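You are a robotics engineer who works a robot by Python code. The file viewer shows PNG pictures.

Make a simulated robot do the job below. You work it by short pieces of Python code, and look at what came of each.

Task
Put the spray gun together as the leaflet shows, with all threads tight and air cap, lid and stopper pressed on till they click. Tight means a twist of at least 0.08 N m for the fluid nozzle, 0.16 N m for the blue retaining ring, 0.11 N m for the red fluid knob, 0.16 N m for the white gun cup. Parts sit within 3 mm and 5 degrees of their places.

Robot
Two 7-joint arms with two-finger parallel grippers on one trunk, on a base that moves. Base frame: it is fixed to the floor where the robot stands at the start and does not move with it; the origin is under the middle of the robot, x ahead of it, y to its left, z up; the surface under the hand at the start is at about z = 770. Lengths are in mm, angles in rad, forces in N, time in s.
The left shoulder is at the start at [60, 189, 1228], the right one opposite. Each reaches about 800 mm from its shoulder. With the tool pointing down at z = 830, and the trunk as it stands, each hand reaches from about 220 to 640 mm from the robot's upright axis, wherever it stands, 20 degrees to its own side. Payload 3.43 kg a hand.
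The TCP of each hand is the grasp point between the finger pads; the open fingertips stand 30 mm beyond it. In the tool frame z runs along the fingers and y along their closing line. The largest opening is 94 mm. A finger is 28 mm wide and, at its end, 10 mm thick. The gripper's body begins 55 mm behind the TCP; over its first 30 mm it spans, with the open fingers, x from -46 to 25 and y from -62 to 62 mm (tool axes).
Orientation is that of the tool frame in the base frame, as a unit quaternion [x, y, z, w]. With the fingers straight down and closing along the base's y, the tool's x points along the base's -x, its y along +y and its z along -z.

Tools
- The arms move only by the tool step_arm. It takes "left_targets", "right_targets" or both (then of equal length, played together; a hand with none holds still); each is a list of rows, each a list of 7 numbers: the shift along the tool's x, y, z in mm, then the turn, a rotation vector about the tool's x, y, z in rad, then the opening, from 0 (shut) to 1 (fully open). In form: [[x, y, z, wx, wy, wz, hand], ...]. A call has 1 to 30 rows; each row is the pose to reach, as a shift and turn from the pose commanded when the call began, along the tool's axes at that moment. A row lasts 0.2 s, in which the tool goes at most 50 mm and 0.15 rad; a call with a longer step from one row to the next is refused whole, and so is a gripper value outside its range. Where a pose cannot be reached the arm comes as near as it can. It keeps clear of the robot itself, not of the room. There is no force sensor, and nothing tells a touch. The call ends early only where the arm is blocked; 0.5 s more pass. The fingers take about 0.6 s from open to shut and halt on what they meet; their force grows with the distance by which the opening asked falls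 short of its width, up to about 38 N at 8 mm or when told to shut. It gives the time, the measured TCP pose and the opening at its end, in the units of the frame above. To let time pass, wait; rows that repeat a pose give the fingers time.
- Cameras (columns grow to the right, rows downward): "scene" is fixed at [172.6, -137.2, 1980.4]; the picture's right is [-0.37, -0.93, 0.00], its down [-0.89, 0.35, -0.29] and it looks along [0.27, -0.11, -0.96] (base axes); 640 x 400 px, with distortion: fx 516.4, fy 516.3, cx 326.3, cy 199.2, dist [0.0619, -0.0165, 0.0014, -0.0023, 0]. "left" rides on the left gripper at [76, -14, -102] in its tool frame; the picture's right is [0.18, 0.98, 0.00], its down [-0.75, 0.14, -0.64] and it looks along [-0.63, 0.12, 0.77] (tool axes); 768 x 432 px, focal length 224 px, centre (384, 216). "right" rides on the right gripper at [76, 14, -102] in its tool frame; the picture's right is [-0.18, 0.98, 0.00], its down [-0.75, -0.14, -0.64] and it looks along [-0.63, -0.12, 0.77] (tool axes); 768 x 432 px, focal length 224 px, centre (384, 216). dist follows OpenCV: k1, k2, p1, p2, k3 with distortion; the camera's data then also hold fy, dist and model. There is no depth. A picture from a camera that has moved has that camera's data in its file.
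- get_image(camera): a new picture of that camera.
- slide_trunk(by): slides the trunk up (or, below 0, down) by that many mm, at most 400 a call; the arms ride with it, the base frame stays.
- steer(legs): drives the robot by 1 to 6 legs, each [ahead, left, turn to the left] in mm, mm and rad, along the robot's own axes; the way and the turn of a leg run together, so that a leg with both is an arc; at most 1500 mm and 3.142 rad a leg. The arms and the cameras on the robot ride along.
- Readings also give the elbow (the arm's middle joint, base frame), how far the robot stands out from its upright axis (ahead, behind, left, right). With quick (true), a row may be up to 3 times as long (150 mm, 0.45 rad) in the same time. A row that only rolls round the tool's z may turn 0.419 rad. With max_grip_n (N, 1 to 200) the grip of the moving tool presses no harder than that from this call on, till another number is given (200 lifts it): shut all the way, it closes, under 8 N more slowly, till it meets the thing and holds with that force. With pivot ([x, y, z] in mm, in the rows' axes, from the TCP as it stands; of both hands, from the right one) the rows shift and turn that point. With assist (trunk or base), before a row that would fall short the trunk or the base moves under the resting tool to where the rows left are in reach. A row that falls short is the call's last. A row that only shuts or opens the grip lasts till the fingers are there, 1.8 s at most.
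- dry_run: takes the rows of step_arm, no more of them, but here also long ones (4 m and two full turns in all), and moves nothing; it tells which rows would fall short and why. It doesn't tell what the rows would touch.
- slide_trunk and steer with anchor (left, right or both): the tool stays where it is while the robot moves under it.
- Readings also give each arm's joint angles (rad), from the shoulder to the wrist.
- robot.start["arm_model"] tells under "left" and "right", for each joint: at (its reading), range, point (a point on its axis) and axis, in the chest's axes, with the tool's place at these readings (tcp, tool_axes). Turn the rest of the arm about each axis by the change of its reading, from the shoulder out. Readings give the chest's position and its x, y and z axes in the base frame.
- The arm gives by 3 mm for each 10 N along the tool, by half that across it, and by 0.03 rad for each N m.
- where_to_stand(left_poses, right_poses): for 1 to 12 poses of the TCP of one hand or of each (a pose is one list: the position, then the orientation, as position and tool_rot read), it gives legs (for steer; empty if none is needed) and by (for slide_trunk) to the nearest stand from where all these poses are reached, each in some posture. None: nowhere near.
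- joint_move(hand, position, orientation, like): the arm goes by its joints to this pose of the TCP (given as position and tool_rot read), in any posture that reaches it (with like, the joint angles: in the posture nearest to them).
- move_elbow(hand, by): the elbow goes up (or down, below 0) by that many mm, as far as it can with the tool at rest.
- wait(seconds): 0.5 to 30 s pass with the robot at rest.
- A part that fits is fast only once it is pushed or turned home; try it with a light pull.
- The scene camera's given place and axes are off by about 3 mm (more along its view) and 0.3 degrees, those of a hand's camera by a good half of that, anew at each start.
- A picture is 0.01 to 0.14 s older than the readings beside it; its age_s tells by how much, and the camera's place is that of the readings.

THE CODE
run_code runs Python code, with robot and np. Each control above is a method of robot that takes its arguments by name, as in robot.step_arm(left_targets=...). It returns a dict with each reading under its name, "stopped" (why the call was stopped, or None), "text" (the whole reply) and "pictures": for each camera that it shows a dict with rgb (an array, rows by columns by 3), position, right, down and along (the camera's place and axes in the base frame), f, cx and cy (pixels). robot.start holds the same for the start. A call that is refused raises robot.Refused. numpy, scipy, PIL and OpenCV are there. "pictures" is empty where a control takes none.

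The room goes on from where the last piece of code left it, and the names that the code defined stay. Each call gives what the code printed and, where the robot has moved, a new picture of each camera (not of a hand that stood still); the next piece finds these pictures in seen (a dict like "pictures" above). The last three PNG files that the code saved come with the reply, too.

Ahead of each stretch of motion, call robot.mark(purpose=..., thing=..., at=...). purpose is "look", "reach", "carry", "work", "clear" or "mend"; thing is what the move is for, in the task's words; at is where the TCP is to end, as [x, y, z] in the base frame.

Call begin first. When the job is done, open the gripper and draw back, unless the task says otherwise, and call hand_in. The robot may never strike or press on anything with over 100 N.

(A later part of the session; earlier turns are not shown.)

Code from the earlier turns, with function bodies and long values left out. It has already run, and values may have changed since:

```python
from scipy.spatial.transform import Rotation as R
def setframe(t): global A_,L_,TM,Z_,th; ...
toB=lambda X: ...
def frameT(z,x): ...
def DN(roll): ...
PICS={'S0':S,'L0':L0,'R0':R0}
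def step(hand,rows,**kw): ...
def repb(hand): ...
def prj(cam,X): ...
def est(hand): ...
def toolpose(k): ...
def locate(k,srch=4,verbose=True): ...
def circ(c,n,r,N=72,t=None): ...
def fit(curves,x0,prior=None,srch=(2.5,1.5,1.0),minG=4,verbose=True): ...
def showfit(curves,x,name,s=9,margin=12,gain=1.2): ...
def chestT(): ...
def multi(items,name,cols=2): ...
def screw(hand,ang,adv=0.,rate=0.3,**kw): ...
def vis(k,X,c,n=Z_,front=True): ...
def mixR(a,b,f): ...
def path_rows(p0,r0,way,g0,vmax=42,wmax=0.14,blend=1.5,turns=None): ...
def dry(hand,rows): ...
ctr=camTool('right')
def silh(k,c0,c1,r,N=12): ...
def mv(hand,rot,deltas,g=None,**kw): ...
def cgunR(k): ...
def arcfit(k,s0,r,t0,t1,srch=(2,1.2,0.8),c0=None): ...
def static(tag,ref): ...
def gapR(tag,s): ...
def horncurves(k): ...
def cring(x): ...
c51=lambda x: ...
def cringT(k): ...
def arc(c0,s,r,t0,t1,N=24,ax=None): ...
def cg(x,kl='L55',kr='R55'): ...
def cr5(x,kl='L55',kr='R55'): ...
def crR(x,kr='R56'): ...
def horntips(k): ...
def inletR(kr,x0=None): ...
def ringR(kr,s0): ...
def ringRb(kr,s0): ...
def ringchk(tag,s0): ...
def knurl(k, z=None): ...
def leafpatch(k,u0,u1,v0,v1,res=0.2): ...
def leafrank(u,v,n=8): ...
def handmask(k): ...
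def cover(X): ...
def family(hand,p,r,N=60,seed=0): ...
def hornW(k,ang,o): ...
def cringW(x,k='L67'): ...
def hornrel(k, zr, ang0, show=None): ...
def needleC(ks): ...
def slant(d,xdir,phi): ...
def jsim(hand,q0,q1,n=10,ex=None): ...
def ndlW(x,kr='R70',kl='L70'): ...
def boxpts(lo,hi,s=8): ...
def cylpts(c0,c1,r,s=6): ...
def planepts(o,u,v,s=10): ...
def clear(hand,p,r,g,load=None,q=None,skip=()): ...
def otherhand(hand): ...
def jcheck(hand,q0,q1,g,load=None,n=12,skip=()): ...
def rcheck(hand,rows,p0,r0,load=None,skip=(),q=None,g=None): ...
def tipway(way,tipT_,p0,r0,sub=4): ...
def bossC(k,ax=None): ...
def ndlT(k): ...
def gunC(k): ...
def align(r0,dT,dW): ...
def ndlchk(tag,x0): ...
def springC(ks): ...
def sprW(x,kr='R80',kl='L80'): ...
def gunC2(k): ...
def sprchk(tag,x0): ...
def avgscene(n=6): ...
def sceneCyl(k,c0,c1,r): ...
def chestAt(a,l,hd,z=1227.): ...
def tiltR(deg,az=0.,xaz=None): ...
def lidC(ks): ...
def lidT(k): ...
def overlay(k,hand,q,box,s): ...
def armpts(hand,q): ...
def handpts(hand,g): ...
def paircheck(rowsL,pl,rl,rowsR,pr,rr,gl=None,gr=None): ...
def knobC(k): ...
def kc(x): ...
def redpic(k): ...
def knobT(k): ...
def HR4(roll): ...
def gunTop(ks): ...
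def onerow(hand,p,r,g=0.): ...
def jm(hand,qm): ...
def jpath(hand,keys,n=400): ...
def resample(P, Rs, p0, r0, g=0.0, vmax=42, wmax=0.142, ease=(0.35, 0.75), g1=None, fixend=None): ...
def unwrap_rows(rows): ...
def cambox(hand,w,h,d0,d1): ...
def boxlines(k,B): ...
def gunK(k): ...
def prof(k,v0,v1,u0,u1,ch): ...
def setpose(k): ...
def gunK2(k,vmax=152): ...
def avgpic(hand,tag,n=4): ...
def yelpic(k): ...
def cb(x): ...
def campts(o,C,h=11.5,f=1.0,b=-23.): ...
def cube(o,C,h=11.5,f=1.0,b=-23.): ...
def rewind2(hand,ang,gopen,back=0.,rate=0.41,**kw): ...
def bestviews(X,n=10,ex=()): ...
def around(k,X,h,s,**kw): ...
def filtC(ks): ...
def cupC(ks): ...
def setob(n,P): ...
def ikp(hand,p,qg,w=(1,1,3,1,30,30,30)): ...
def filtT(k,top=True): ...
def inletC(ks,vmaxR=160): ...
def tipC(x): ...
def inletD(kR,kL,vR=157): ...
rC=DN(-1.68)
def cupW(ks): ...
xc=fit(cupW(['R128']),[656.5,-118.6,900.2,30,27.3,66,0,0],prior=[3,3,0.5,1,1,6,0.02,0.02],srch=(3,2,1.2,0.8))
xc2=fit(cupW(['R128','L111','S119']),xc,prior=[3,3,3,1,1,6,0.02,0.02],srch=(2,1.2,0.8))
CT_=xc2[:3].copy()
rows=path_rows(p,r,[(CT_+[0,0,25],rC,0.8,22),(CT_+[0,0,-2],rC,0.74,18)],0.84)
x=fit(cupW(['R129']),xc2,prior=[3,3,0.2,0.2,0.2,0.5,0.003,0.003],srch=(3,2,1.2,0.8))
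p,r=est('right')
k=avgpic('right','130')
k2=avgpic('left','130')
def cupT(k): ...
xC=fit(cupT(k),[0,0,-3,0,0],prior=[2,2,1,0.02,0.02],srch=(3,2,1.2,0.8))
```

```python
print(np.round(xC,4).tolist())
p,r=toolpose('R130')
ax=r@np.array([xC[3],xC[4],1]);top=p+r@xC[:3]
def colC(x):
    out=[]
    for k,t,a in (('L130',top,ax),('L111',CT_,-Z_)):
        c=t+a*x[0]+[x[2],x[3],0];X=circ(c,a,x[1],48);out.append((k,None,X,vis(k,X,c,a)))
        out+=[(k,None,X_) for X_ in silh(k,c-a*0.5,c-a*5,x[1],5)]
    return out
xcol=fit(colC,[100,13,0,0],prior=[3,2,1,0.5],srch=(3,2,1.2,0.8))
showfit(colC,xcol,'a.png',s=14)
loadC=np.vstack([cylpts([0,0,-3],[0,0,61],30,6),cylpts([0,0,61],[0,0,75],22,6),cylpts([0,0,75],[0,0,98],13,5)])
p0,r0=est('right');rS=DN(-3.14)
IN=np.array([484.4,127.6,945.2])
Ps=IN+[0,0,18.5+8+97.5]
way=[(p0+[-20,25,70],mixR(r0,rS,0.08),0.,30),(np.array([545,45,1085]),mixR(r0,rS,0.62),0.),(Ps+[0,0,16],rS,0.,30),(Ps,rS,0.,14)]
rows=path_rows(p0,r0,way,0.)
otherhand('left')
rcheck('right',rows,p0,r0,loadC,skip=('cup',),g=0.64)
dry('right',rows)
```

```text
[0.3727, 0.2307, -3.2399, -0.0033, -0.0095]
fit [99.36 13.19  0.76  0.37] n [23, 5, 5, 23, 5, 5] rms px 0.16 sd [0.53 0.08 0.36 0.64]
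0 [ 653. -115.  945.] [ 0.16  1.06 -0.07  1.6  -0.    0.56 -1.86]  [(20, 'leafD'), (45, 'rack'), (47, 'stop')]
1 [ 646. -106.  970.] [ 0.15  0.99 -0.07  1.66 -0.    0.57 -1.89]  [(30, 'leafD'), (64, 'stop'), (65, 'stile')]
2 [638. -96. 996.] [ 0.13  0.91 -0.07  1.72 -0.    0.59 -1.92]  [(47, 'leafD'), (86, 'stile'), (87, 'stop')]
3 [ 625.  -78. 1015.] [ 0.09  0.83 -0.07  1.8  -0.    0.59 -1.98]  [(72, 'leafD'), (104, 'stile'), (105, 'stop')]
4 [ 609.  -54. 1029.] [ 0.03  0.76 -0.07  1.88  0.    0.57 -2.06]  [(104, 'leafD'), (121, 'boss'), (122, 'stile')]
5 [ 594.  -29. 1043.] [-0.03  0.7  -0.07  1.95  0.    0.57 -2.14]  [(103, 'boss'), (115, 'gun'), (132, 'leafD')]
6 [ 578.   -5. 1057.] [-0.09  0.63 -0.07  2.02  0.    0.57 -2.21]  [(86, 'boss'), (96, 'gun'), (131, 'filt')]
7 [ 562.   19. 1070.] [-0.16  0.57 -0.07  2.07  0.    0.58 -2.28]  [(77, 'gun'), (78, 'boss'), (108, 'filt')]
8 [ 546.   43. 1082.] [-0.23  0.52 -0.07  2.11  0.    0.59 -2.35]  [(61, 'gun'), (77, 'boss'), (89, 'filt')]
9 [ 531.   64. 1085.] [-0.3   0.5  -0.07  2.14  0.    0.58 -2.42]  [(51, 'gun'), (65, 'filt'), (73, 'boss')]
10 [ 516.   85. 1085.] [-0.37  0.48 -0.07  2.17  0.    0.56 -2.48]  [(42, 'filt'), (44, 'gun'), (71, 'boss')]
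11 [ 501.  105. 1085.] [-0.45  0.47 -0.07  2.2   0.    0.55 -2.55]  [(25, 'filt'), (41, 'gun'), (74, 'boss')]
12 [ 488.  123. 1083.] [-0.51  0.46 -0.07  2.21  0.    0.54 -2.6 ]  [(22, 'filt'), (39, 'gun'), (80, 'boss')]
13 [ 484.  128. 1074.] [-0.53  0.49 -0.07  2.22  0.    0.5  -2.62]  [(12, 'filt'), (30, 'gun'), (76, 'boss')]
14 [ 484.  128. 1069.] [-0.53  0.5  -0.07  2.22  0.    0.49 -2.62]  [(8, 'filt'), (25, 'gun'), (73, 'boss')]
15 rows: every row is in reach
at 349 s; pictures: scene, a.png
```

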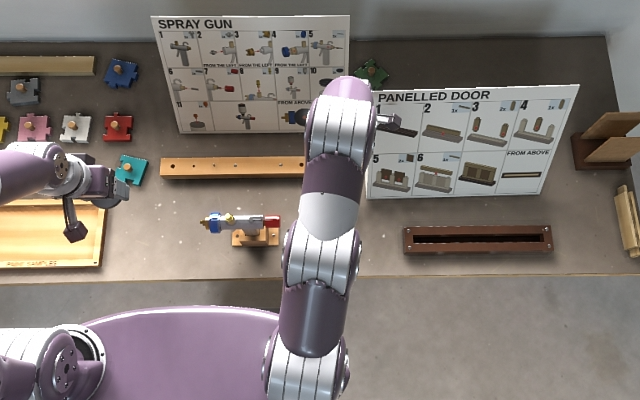

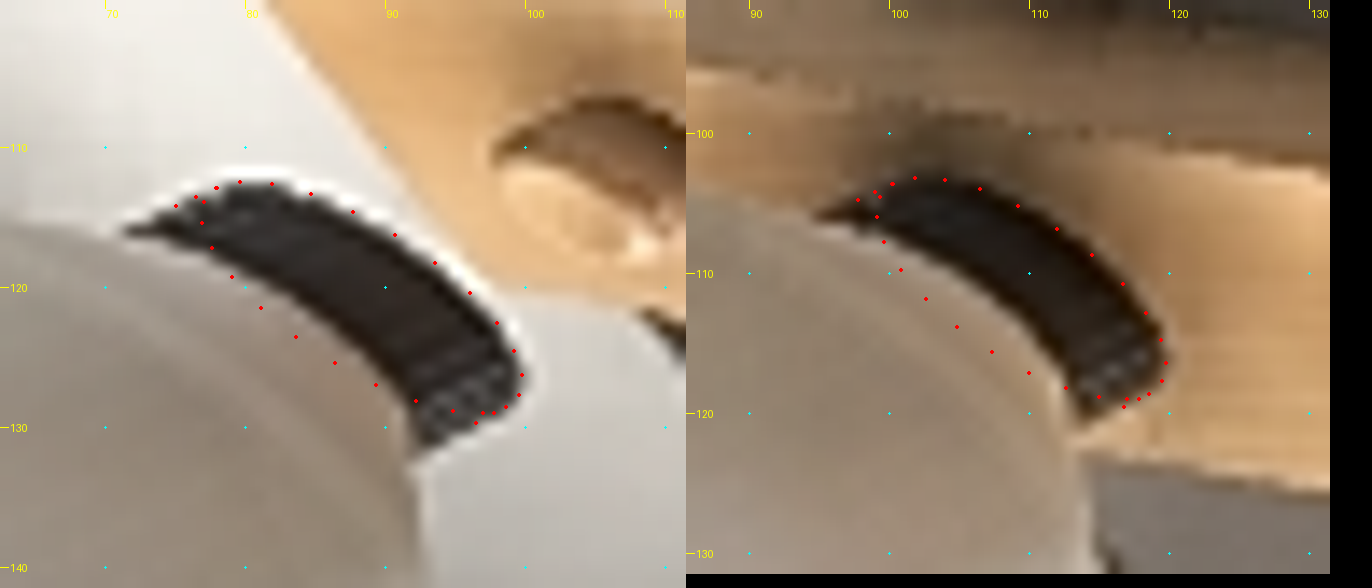

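```python
IA=np.array([0,0.015,1.]);IA/=np.linalg.norm(IA)
def DI(roll): return frameT(-IA,[-1,0,0])@R.from_rotvec([0,0,roll]).as_matrix()
rS=DI(-3.2)
cB=np.array([0.1,-0.3,96.6])
Ps=IN+IA*(18.5+6)-rS@cB
way=[(p0+[-20,25,70],mixR(r0,rS,0.08),0.,30),(np.array([545,45,1083]),mixR(r0,rS,0.62),0.),(Ps+[0,0,16],rS,0.,30),(Ps,rS,0.,14)]
rows=path_rows(p0,r0,way,0.)
step('right',rows)
CH=chestT();repb('right')
k=avgpic('right','131');locate(k)
k2=avgpic('left','131');locate(k2)
xC=fit(cupT(k),xC,prior=[2,2,1,0.02,0.02],srch=(3,2,1.2,0.8));print(np.round(xC,4).tolist())
multi([('R131',(300,60,470,250),4.5,dict(gain=1.1)),('L131',(60,0,200,100),8,dict(gain=1.2))],'a.png',1)
```

```text
right T [ 483.57  129.16 1066.34] rd [ 483.83  129.52 1065.4 ] z [0.004, -0.0166, -0.9999] x [0.9983, 0.0581, 0.0031] w 59.5 q [-0.548, 0.461, 0.016, 2.175, -0.035, 0.494, -2.623] t 352.4
R131 n 24 ok 21 med 0.09 cor [0.49 0.13 0.38] [ 0.15 -1.51 -0.8 ] tool [ 484.22  129.37 1066.61] [0.0055, -0.0165, -0.9998]
L131 n 20 ok 18 med 0.15 cor [-0.29  0.16 -0.39] [-0.08 -0.4   0.62] tool [ 499.63  333.73 1086.47] [0.136, -0.0053, -0.9907]
fit [ 0.42  0.25 -3.41 -0.   -0.01] n [27, 25, 21] rms px 0.16 sd [0.06 0.07 0.09 0.   0.  ]
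[0.4246, 0.2542, -3.4057, -0.002, -0.0081]
at 352 s; pictures: scene, right, a.png
```

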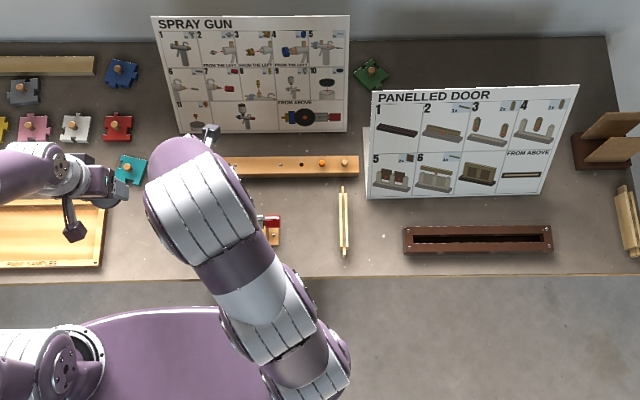

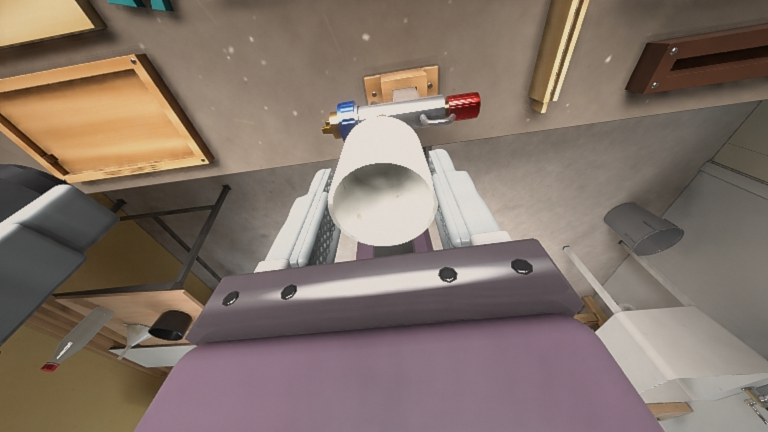

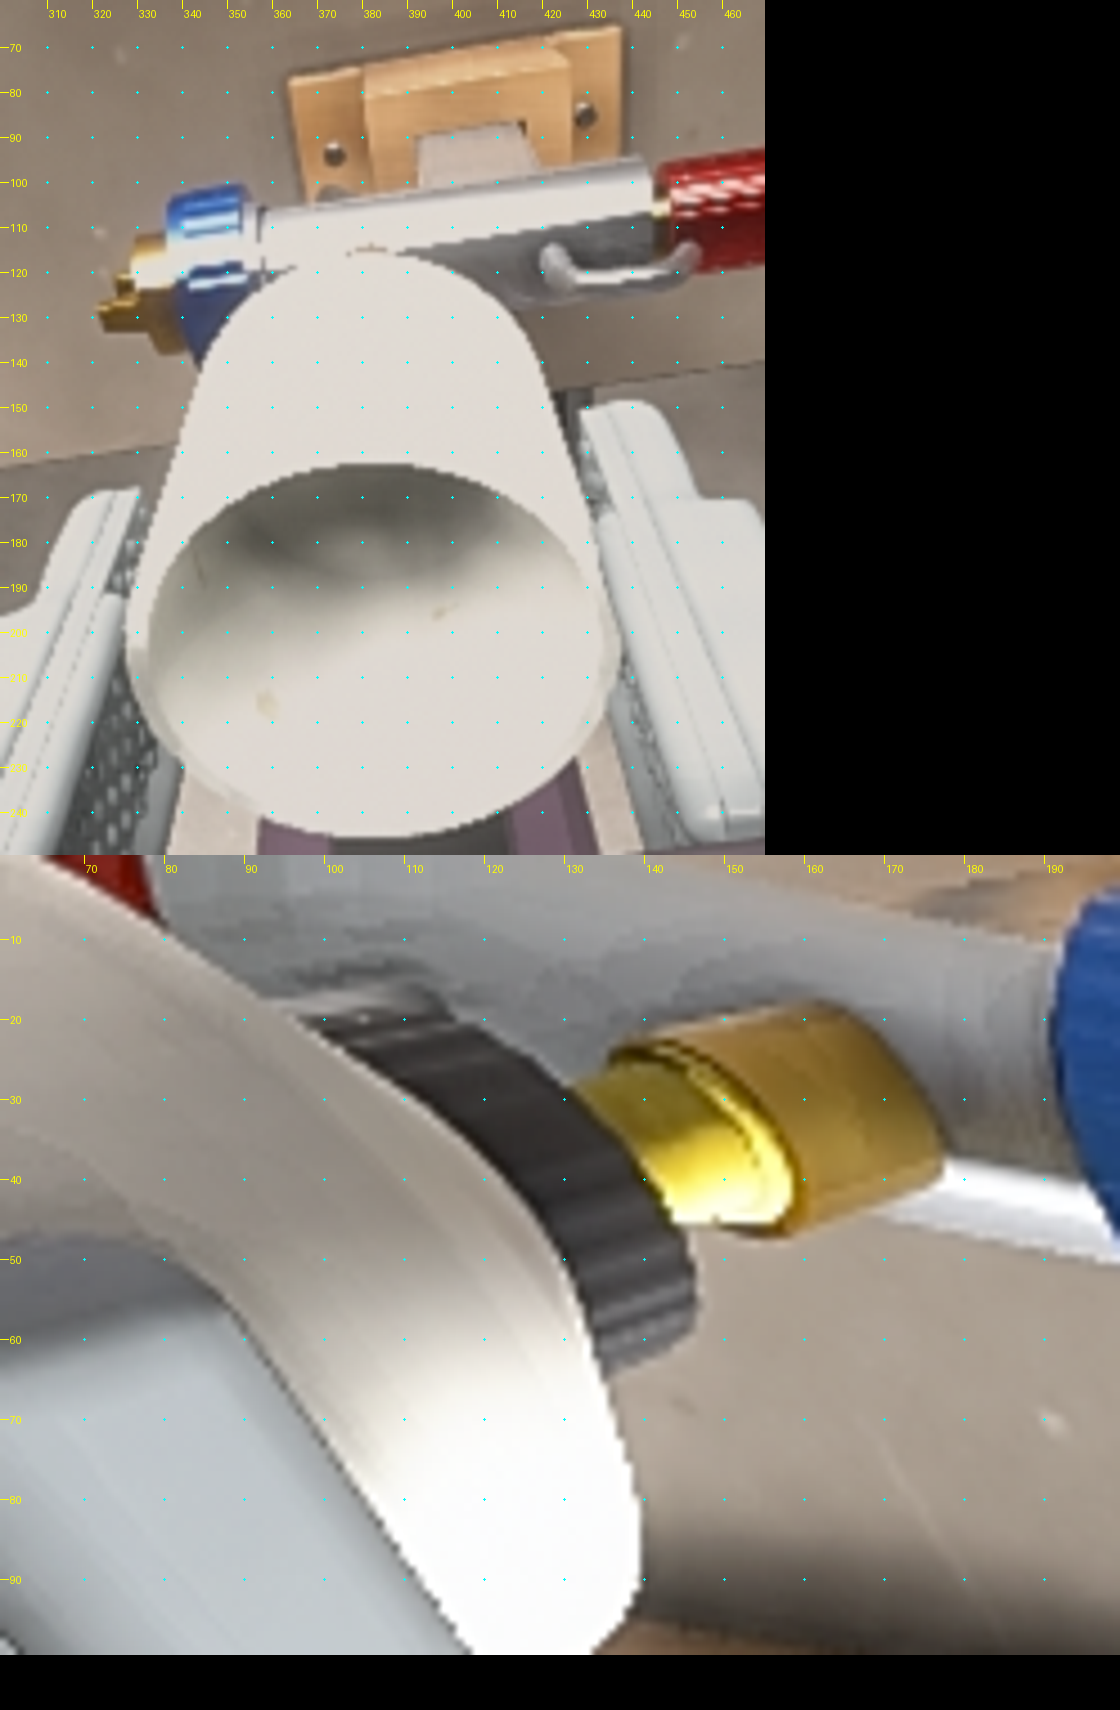

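```python
def inletL(k,top=True,s0=2,s1=19):
    def c(x):
        o=np.array(x[:3]);out=[]
        X0=circ(o,IA,8.4,60)
        if top: out.append((k,None,X0,vis(k,X0,o,IA)))
        out+=[(k,None,X) for X in silh(k,o-IA*s0,o-IA*s1,8.4,12)]
        # the line where the inlet meets the barrel
        t=np.linspace(0,2*np.pi,60);g=np.cross(IA,[1,0,0]);g/=np.linalg.norm(g);e=np.cross(g,IA)
        xa=8.4*np.cos(t);X=o+xa[:,None]*e+(8.4*np.sin(t))[:,None]*g+(np.sqrt(15**2-xa**2)-x[3])[:,None]*IA
        out.append((k,None,X,vis(k,X,o,IA)))
        return out
    return c
def collarL(k,a):
    def c(x):
        o=np.array(x[:3]);X=circ(o,a,x[3],72);u,v=prj(k,X).T
        return [(k,None,X,vis(k,X,o,a))]+[(k,None,X_) for X_ in silh(k,o-a*0.5,o-a*4,x[3],5)]
    return c
for kk in ('L123','L128','L131'):
    xi3=fit(inletL(kk),[484.3,127.5,945.25,38],prior=[1,1,0.1,1 if kk=='L123' else 0.5],srch=(2,1.2,0.8))
p,r=toolpose('R131');ax=r@np.array([xC[3],xC[4],1]);cb=p+r@xC[:3]+ax*100;print('collar by right cam',cb)
xb=fit(collarL('L131',ax),np.r_[cb,13.2],prior=[1.5,1.5,0.4,0.3],srch=(3,2,1.2,0.8))
showfit(lambda x:inletL('L131')(xi3)+collarL('L131',ax)(xb),None,'a.png',s=10)
print('offset',xi3[:3]+IA*(xb[2]-xi3[2])-xb[:3])
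```

```text
fit [484.29 127.25 945.25  37.7 ] n [30, 12, 11, 29] rms px 0.19 sd [0.05 0.1  0.1  0.15]
fit [485.21 126.67 945.27  39.67] n [25, 12, 12, 29] rms px 0.28 sd [0.06 0.12 0.1  0.17]
fit [484.97 126.75 945.26  39.68] n [24, 12, 8, 29] rms px 0.28 sd [0.06 0.12 0.1  0.17]
collar by right cam [484.95 128.34 970.02]
fit [484.26 128.91 969.99  13.31] n [33, 5, 5] rms px 0.19 sd [0.15 0.37 0.39 0.06]
offset [ 0.7  -1.78 -0.  ]
at 352 s; pictures: a.png
```

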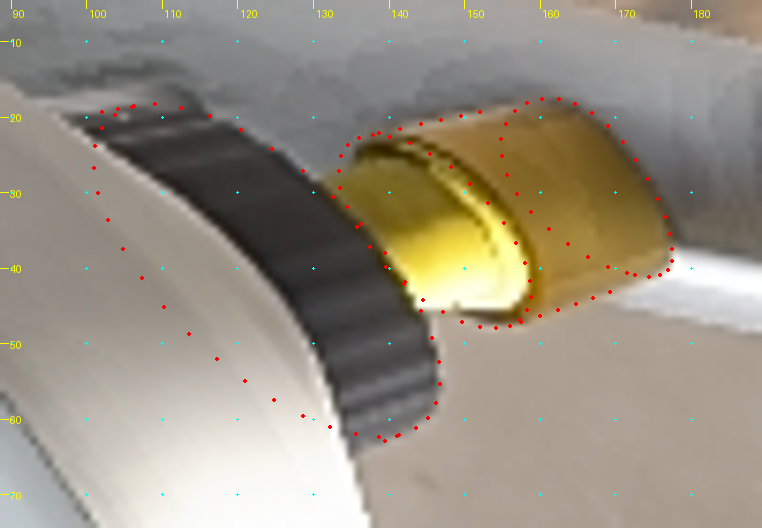

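```python
for kk in ('L123','L124','L127' if 'L127' in PICS else 'L126','L128','L130','L131'):
    xi3=fit(inletL(kk,False,10,19),[484.6,127.8,945.25,37.7],prior=[1,1,0.02,0.02],srch=(2,1.2,0.8))
showfit(inletL('L131',False,10,19),xi3,'a.png',s=10)
print('offset by left cam',xi3[:3]+IA*(xb[2]-xi3[2])-xb[:3])
def gunV(k):
    def c(x):
        o=np.array(x[:3]);a=np.array([x[3],1,-0.015]);a/=np.linalg.norm(a);out=[]
        Xr=circ(o+a*x[4],a,21.3,72);Xf=circ(o+a*x[5],a,21.3,72);Xb=circ(o-a*x[6],a,15,60);Xk=circ(o-a*x[7],a,12.5,60)
        for X,c_ in ((Xr,o+a*x[4]),(Xf,o+a*x[5]),(Xb,o-a*x[6]),(Xk,o-a*x[7])):
            out.append((k,None,X,vis(k,X,c_,a)&(prj(k,X)[:,1]<(122 if k=='R131' else 999))))
        s=sorted(silh(k,o-a*60,o+a*24,15,30),key=lambda X:prj(k,X)[0,1]);out.append((k,None,s[0]))
        return out
    return c
g0=np.array([484.3,126.8,907.55,-0.004,30.5,45,64.3,101.3])
xv=fit(gunV('R123'),g0,prior=[0.02,0.02,0.02,0.01,3,3,3,3],srch=(4,2.5,1.5,1))
xv2=fit(gunV('R131'),xv,prior=[2,2,0.1,0.01,0.05,0.05,0.05,0.05],srch=(3,2,1.2,0.8))
showfit(lambda x:gunV('R123')(xv)+gunV('R131')(xv2),None,'b.png',s=6)
```

```text
fit [484.26 127.22 945.25  37.7 ] n [12, 12, 29] rms px 0.19 sd [0.05 0.08 0.02 0.02]
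fit [484.2  127.1  945.25  37.7 ] n [12, 12, 29] rms px 0.21 sd [0.05 0.09 0.02 0.02]
fit [484.11 127.63 945.25  37.7 ] n [12, 4, 29] rms px 0.26 sd [0.06 0.09 0.02 0.02]
fit [484.67 128.02 945.25  37.7 ] n [12, 12, 29] rms px 0.19 sd [0.05 0.08 0.02 0.02]
fit [484.66 128.01 945.25  37.7 ] n [12, 12, 29] rms px 0.18 sd [0.05 0.08 0.02 0.02]
fit [484.38 128.14 945.25  37.7 ] n [12, 12, 29] rms px 0.18 sd [0.05 0.08 0.02 0.02]
offset by left cam [ 0.12 -0.39 -0.  ]
fit [484.31 126.8  907.55  -0.01  28.21  45.34  65.48 100.56] n [32, 33, 21, 29, 25] rms px 0.25 sd [0.02 0.02 0.02 0.   0.06 0.06 0.08 0.08]
fit [484.47 127.29 907.57  -0.01  28.21  45.34  65.29 100.64] n [13, 14, 22, 29, 29] rms px 0.32 sd [0.08 0.08 0.1  0.   0.05 0.05 0.12 0.09]
at 352 s; pictures: a.png, b.png
```

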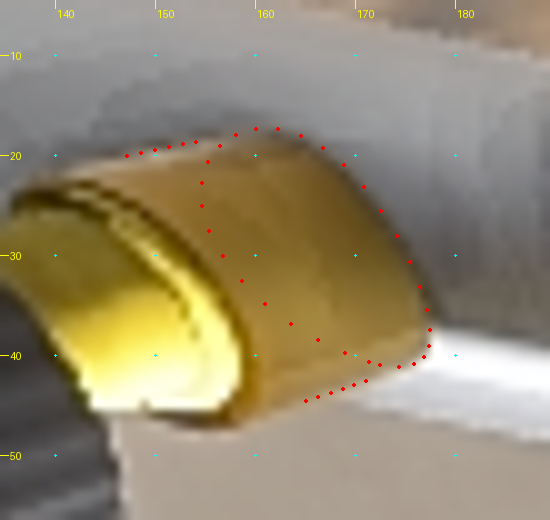

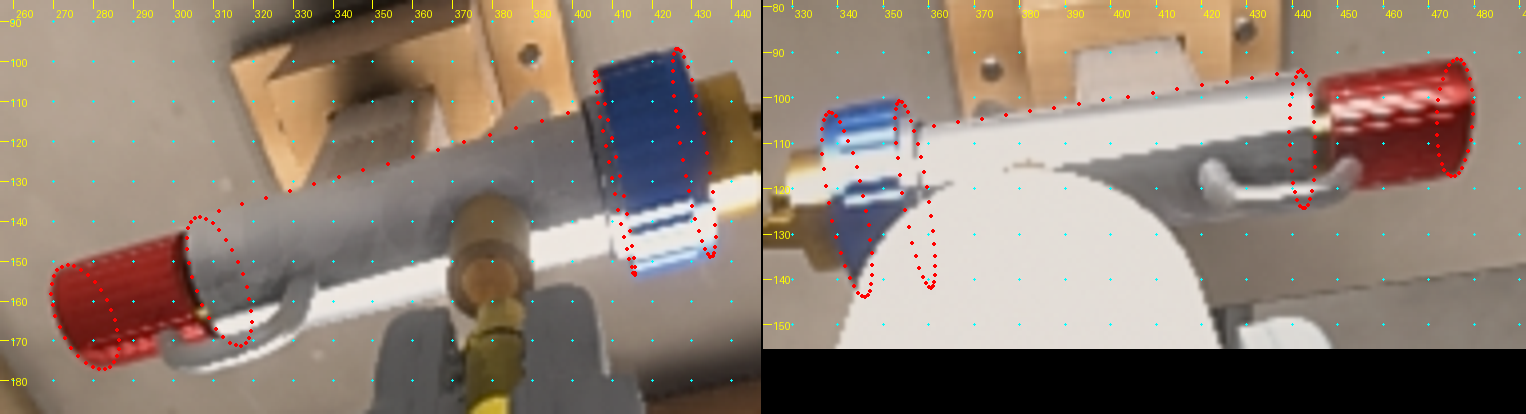

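```python
p,r=toolpose('R131');d=np.array([-0.1,-0.25,0])
mv('right',r,[d*0.6-IA*5,d-IA*14,d-IA*20.5,d-IA*22.6])
repb('right')
k=avgpic('right','132');locate(k)
k2=avgpic('left','132');locate(k2)
p,r=toolpose(k);xC=fit(cupT(k),xC,prior=[2,2,1,0.02,0.02],srch=(2,1.2,0.8));ax=r@np.array([xC[3],xC[4],1]);cb=p+r@xC[:3]+ax*100;print('collar by right cam',cb)
xb=fit(collarL(k2,ax),np.r_[cb,13.3],prior=[1.5,1.5,0.2,0.1],srch=(3,2,1.2,0.8))
xi3=fit(inletL(k2,False,13,19),[484.45,128,945.25,37.7],prior=[1,1,0.02,0.02],srch=(2,1.2,0.8))
print('offset left',xi3[:3]+IA*(xb[2]-xi3[2])-xb[:3])
xv2=fit(gunV(k),xv,prior=[2,2,0.1,0.01,0.05,0.05,0.05,0.05],srch=(3,2,1.2,0.8))
showfit(lambda x:inletL(k2,False,13,19)(xi3)+collarL(k2,ax)(xb),None,'a.png',s=12)
```

```text
right T [ 485.91  127.88 1044.18] rd [ 484.93  128.87 1044.3 ] z [0.0034, -0.0179, -0.9998] x [0.9984, 0.0573, 0.0024] w 59.5 q [-0.545, 0.51, 0.045, 2.164, -0.038, 0.426, -2.621] t 353.7
R132 n 25 ok 22 med 0.07 cor [-0.34  0.64  0.13] [ 1.56 -1.02 -0.35] tool [ 485.7   128.57 1043.75] [0.0043, -0.0168, -0.9998]
L132 n 20 ok 19 med 0.12 cor [-0.37  0.1  -0.11] [ 0.16 -0.31  0.73] tool [ 499.74  333.69 1086.63] [0.1357, -0.005, -0.9907]
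fit [ 0.45  0.24 -3.43 -0.   -0.01] n [27, 25, 10] rms px 0.15 sd [0.07 0.07 0.11 0.   0.  ]
collar by right cam [486.4  127.53 947.19]
fit [485.56 128.27 947.15  13.15] n [34, 4, 5] rms px 0.17 sd [0.08 0.2  0.2  0.06]
fit [484.44 127.97 945.25  37.7 ] n [12, 12, 29] rms px 0.18 sd [0.05 0.08 0.02 0.02]
offset left [-1.12 -0.28 -0.  ]
fit [484.52 127.24 907.62  -0.01  28.21  45.36  65.43 100.69] n [15, 28, 26, 29, 30] rms px 0.32 sd [0.08 0.06 0.12 0.   0.05 0.05 0.07 0.1 ]
at 354 s; pictures: scene, right, a.png
```

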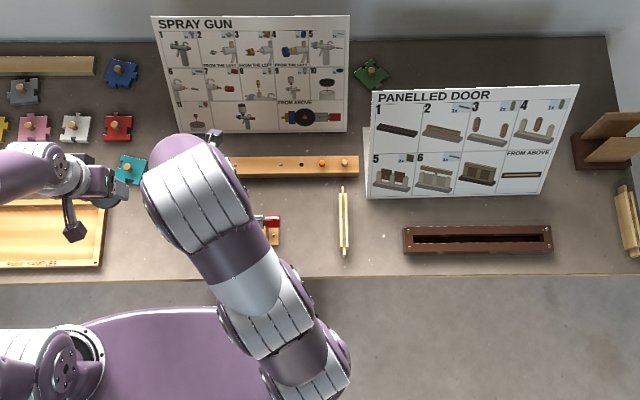

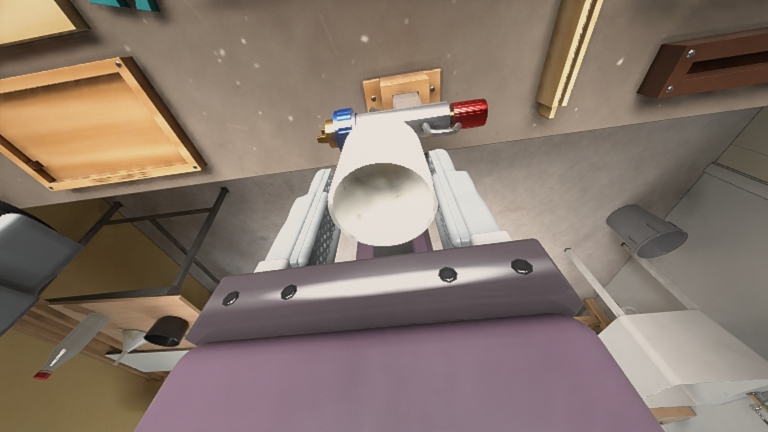

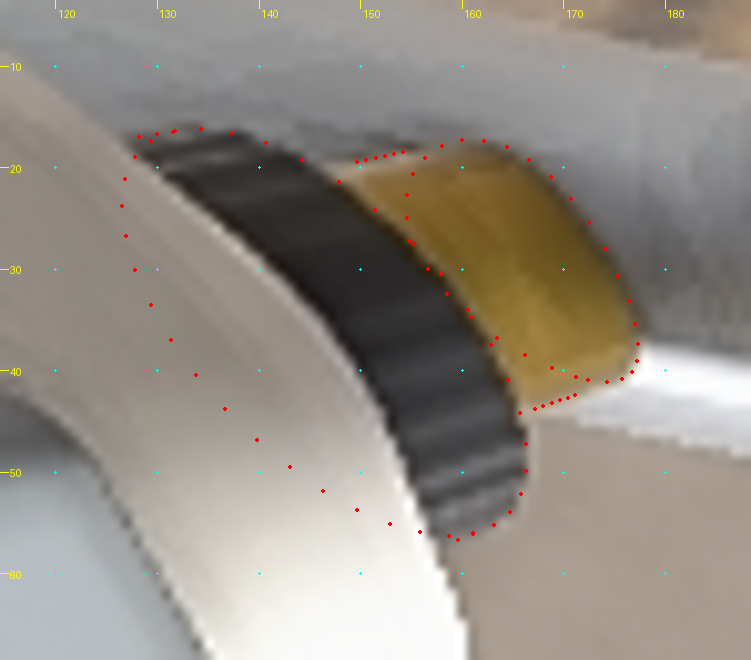

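```python
d=np.array([-1.3,0.0,0])
mv('right',r,[d*0.9-IA*0.5,d-IA*2.2,d-IA*4.2,d-IA*5.5])
repb('right')
k=avgpic('right','133');locate(k)
k2=avgpic('left','133');locate(k2)
p,r=toolpose(k);xC=fit(cupT(k),xC,prior=[2,2,1,0.02,0.02],srch=(2,1.2,0.8));ax=r@np.array([xC[3],xC[4],1]);cb=p+r@xC[:3]+ax*100;print('collar by right cam',cb)
xb=fit(collarL(k2,ax),np.r_[cb,13.3],prior=[1.5,1.5,0.2,0.1],srch=(3,2,1.2,0.8))
xi3=fit(inletL(k2,False,15,19),[484.45,128,945.25,37.7],prior=[1,1,0.02,0.02],srch=(2,1.2,0.8))
print('offset left',xi3[:3]+IA*(xb[2]-xi3[2])-xb[:3])
showfit(lambda x:inletL(k2,False,15,19)(xi3)+collarL(k2,ax)(xb),None,'a.png',s=12)
```

```text
right T [ 483.79  128.02 1037.93] rd [ 484.19  129.13 1037.9 ] z [0.0042, -0.017, -0.9998] x [0.9983, 0.0582, 0.0032] w 59.5 q [-0.548, 0.518, 0.056, 2.168, -0.042, 0.405, -2.615] t 355.5
R133 n 21 ok 20 med 0.1 cor [0.17 0.68 0.16] [ 0.63 -0.08 -1.2 ] tool [ 483.98  128.86 1038.09] [0.0042, -0.0163, -0.9999]
L133 n 20 ok 19 med 0.13 cor [-0.16  0.11 -0.25] [-0.12 -0.17  1.17] tool [ 499.8   333.77 1086.57] [0.1355, -0.0052, -0.9908]
fit [ 0.43  0.27 -3.43  0.   -0.01] n [26, 25, 10] rms px 0.15 sd [0.08 0.07 0.11 0.   0.  ]
collar by right cam [484.8  127.91 941.53]
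fit [484.05 128.55 941.51  13.3 ] n [35, 5, 5] rms px 0.16 sd [0.08 0.18 0.2  0.05]
fit [484.59 128.06 945.25  37.7 ] n [12, 1, 29] rms px 0.29 sd [0.06 0.09 0.02 0.02]
offset left [ 0.55 -0.55  0.  ]
at 356 s; pictures: scene, right, a.png
```

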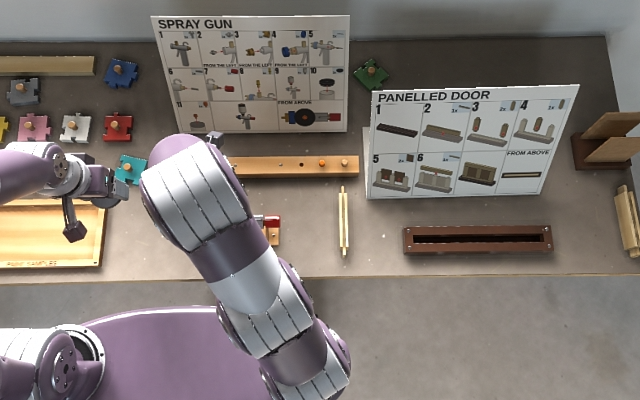

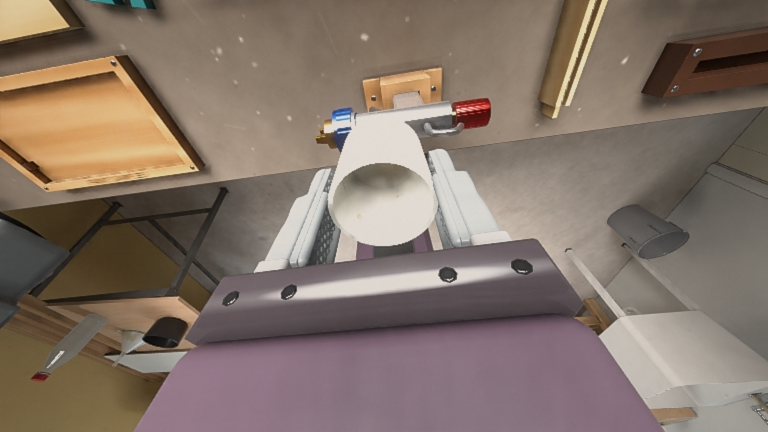

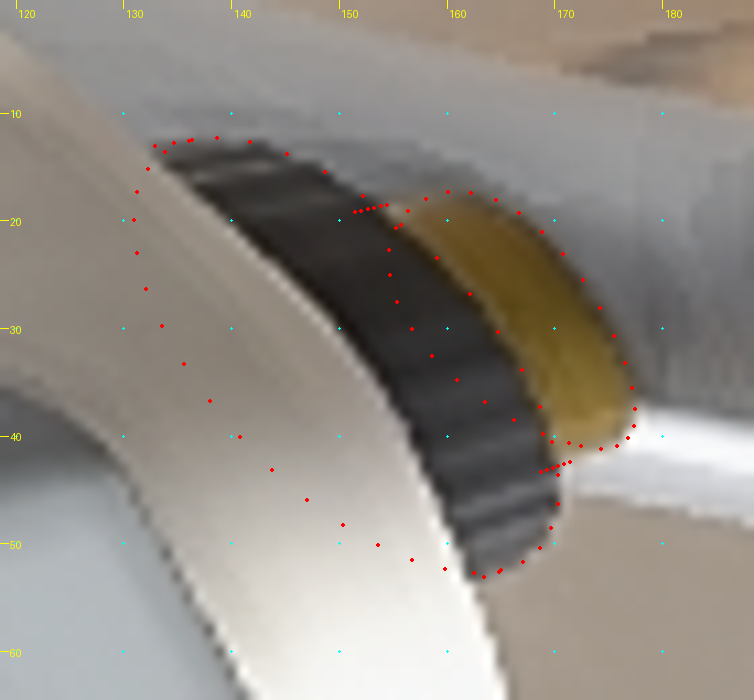

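```python
d=np.array([0.2,-0.1,0])
mv('right',r,[d-IA*2,d-IA*4.3,d-IA*6])
repb('right')
k=avgpic('right','134');locate(k)
p,r=toolpose(k);xC=fit(cupT(k),xC,prior=[2,2,1,0.02,0.02],srch=(2,1.2,0.8));ax=r@np.array([xC[3],xC[4],1]);cb=p+r@xC[:3]+ax*100;print('collar by right cam',cb)
```

```text
right T [ 484.6   128.54 1036.33] rd [ 484.41  129.96 1036.4 ] z [0.0051, -0.021, -0.9998] x [0.9983, 0.058, 0.0038] w 59.5 q [-0.548, 0.529, 0.058, 2.161, -0.049, 0.401, -2.608] t 356.3
R134 n 23 ok 20 med 0.1 cor [-0.42  0.62 -0.06] [ 0.75  0.32 -1.53] tool [ 484.16  129.36 1036.3 ] [0.0047, -0.0202, -0.9998]
fit [ 0.8   0.29 -3.94  0.01 -0.01] n [25, 25, 12] rms px 0.21 sd [0.07 0.08 0.11 0.   0.  ]
collar by right cam [486.19 128.44 940.25]
at 356 s; pictures: scene
```

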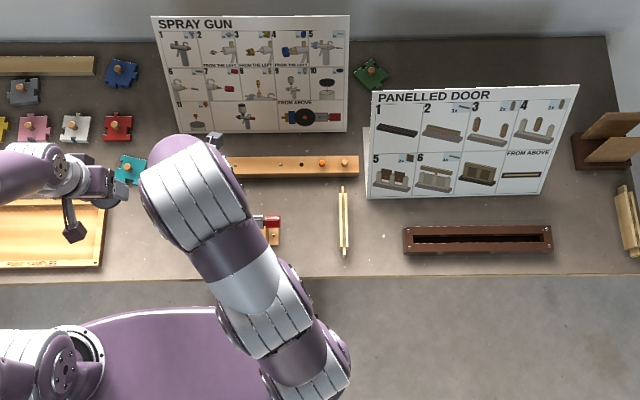

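```python
k2=avgpic('left','134');locate(k2)
xb=fit(collarL(k2,-IA),np.r_[484.3,128.4,940,13.3],prior=[1.5,1.5,0.2,0.1],srch=(3,2,1.2,0.8))
xi3=fit(inletL(k2,False,16,19),[484.45,128,945.25,37.7],prior=[1,1,0.02,0.02],srch=(2,1.2,0.8))
off=xi3[:3]+IA*(xb[2]-xi3[2])-xb[:3];print('offset left',off)
p,r=est('right');otherhand('left')
rows=[[0,0,-1.6,0,0,float(a),0] for a in np.r_[0.12,np.arange(0.38,5.25,0.31),5.36,5.45]]
cl=[clear('right',p,r@R.from_rotvec([0,0,w[5]]).as_matrix(),0.64,None,None,skip=('cup','filt'))[0] for w in rows];print(min(cl))
if np.linalg.norm(off)<1.5:
    robot.mark(purpose='work',thing='white gun cup',at=list(map(float,toB(p))))
    step('right',rows)
    repb('right')
    k=avgpic('right','135');locate(k)
    k3=avgpic('left','135');locate(k3)
    p,r=toolpose(k);xC=fit(cupT(k),[0.4,0.25,-3.5,0,-0.008],prior=[2,2,1,0.02,0.02],srch=(2,1.2,0.8))
    multi([('L134',(110,0,200,75),9,dict(gain=1.3)),('L135',(110,0,200,75),9,dict(gain=1.3))],'a.png',2)
```

```text
L134 n 19 ok 18 med 0.13 cor [-0.49  0.45 -0.24] [ 1.07 -0.61 -0.17] tool [ 499.05  333.36 1087.6 ] [0.1355, -0.0038, -0.9908]
fit [484.28 127.91 940.01  13.29] n [35, 5, 4] rms px 0.16 sd [0.08 0.18 0.2  0.05]
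fit [484.36 127.39 945.25  37.7 ] n [6, 12, 29] rms px 0.32 sd [0.07 0.09 0.02 0.02]
offset left [ 0.08 -0.61  0.  ]
(39, 'other')
right T [ 483.3   128.13 1034.56] rd [ 483.42  128.08 1034.  ] z [0.0008, -0.0137, -0.9999] x [0.6278, 0.7783, -0.0102] w 59.5 q [-0.545, 0.475, 0.18, 2.094, -0.033, 0.4, 2.824] t 360.8
R135 n 9 ok 9 med 0.09 cor [0.53 0.35 0.09] [ 0.35 -2.19 -1.05] tool [ 484.    128.58 1034.5 ] [0.003, -0.0134, -0.9999]
L135 n 20 ok 17 med 0.11 cor [-0.18  0.55 -0.31] [ 1.04 -0.91  0.86] tool [ 499.24  333.9  1087.2 ] [0.1354, -0.0052, -0.9908]
fit [ 0.48  0.1  -3.6   0.    0.  ] n [28, 33, 22] rms px 0.17 sd [0.06 0.07 0.09 0.   0.  ]
at 361 s; pictures: scene, right, a.png
```

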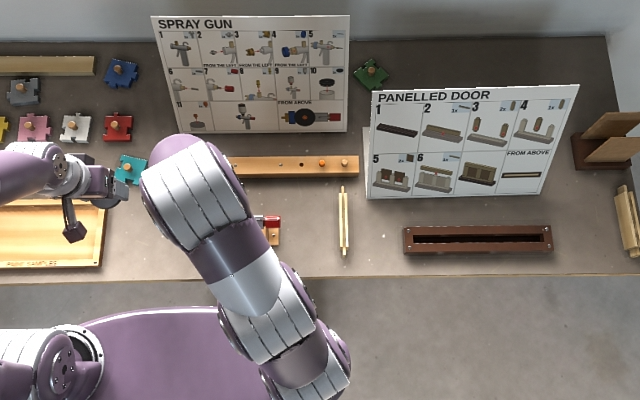

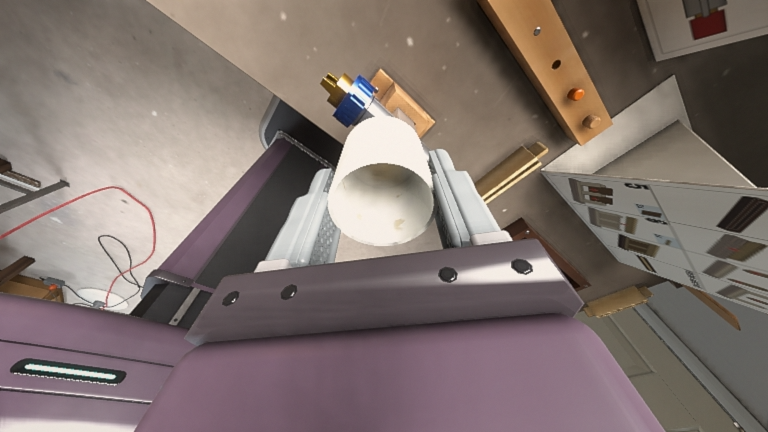

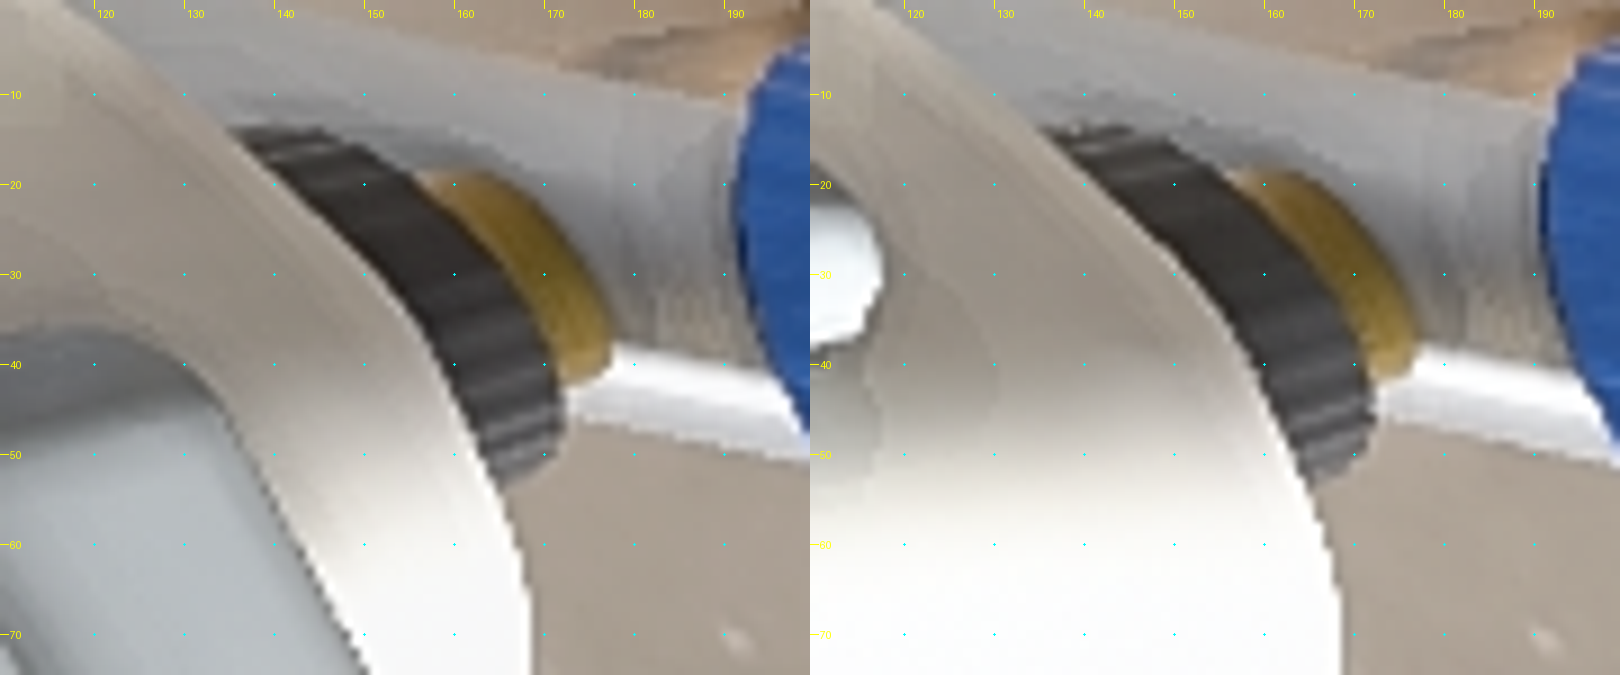

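```python
rewind2('right',5.65,0.76,back=0.0,max_grip_n=10)
repb('right')
k=avgpic('right','136');locate(k);avgpic('left','136')
screw('right',5.65,adv=1.6,rate=0.36)
repb('right')
k=avgpic('right','137');locate(k)
k3=avgpic('left','137');locate(k3)
multi([('L136',(110,0,200,75),8,dict(gain=1.3)),('L137',(110,0,200,75),8,dict(gain=1.3)),('R136',(320,140,445,250),5.5,dict(gain=0.7)),('R137',(320,140,445,250),5.5,dict(gain=0.7))],'a.png',2)
```

```text
right T [ 483.24  126.76 1033.13] rd [ 484.01  128.2  1034.4 ] z [0.0021, -0.0143, -0.9999] x [0.9673, 0.2536, -0.0016] w 59.5 q [-0.543, 0.445, 0.236, 2.066, -0.037, 0.398, -2.824] t 365.5
R136 n 19 ok 19 med 0.1 cor [0.78 1.03 0.69] [ 0.53 -2.38  0.48] tool [ 484.27  127.8  1033.63] [0.0045, -0.0138, -0.9999]
right T [ 482.99  128.51 1031.84] rd [ 483.53  129.19 1031.8 ] z [0.0008, -0.0135, -0.9999] x [0.6325, 0.7745, -0.01] w 59.5 q [-0.545, 0.375, 0.37, 1.984, -0.031, 0.419, 2.827] t 369.5
R137 n 9 ok 9 med 0.09 cor [0.51 0.07 0.18] [-0.99 -0.66 -0.25] tool [ 483.56  128.49 1032.03] [0.0014, -0.0145, -0.9999]
L137 n 19 ok 18 med 0.14 cor [-0.1   0.64 -0.84] [ 0.54 -1.25  0.8 ] tool [ 499.45  333.97 1086.69] [0.1357, -0.0057, -0.9907]
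at 370 s; pictures: scene, a.png
```

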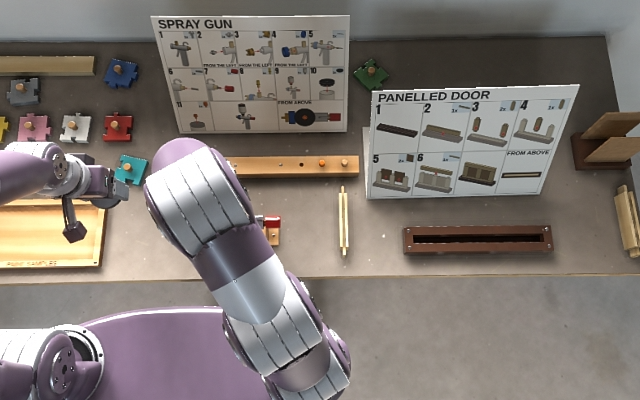

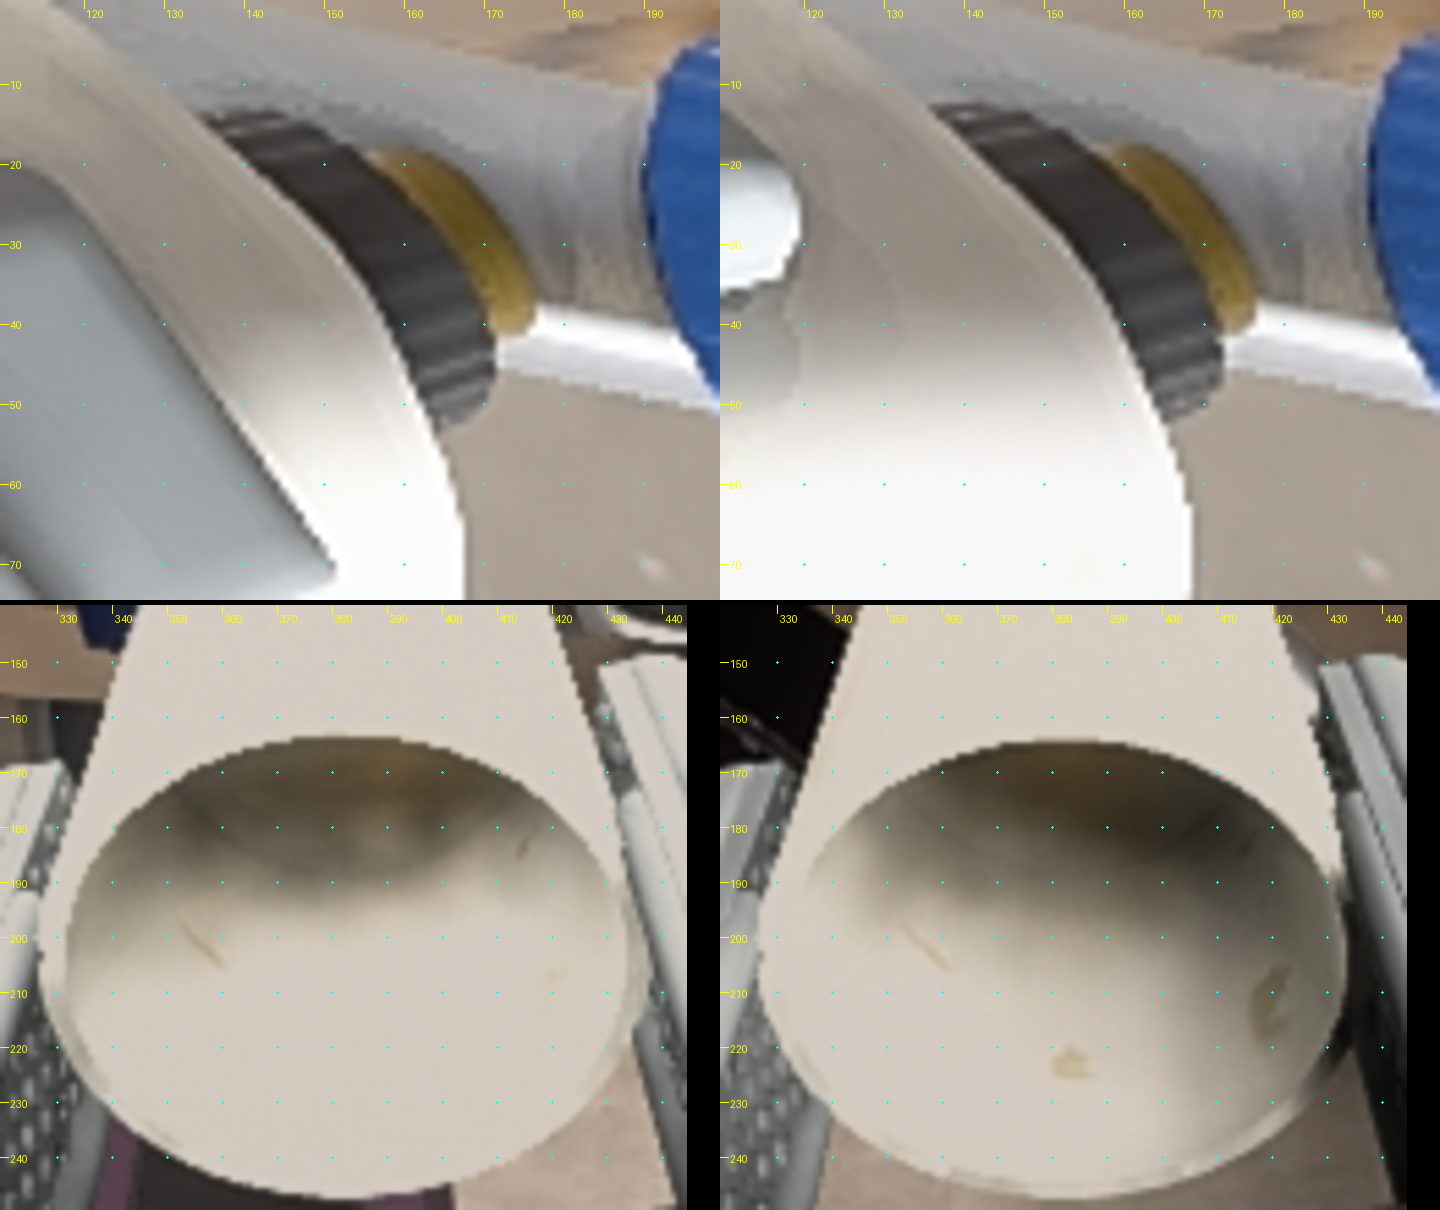

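```python
rewind2('right',5.65,0.76,back=0.0)
repb('right')
k=avgpic('right','138');locate(k);avgpic('left','138')
screw('right',5.65,adv=1.3,rate=0.36)
repb('right')
k=avgpic('right','139');locate(k)
k3=avgpic('left','139');locate(k3)
multi([('L138',(110,0,200,75),8,dict(gain=1.3)),('L139',(110,0,200,75),8,dict(gain=1.3)),('R138',(320,140,445,250),5.5,dict(gain=0.7)),('R139',(320,140,445,250),5.5,dict(gain=0.7))],'a.png',2)
```

```text
right T [ 484.93  127.01 1032.37] rd [ 483.75  129.17 1031.3 ] z [0.0018, -0.0165, -0.9999] x [0.9671, 0.2545, -0.0025] w 60.0 q [-0.545, 0.386, 0.37, 1.983, -0.037, 0.408, -2.82] t 374.9
R138 n 19 ok 18 med 0.09 cor [-0.51  1.24 -0.48] [ 1.46 -0.92 -0.98] tool [ 484.51  128.48 1031.81] [0.0027, -0.0151, -0.9999]
right T [ 483.98  127.54 1029.9 ] rd [ 483.78  127.68 1030.4 ] z [0.0007, -0.0126, -0.9999] x [0.6309, 0.7758, -0.0094] w 60.0 q [-0.539, 0.325, 0.478, 1.918, -0.026, 0.426, 2.817] t 378.9
R139 n 10 ok 10 med 0.1 cor [-0.11 -0.06  0.4 ] [-0.71  0.08 -1.26] tool [ 483.79  127.48 1030.35] [0.0006, -0.0133, -0.9999]
L139 n 20 ok 18 med 0.16 cor [-0.13  0.67 -0.87] [ 0.48 -1.41  0.8 ] tool [ 499.66  333.89 1086.66] [0.1356, -0.0057, -0.9907]
at 379 s; pictures: scene, a.png
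```

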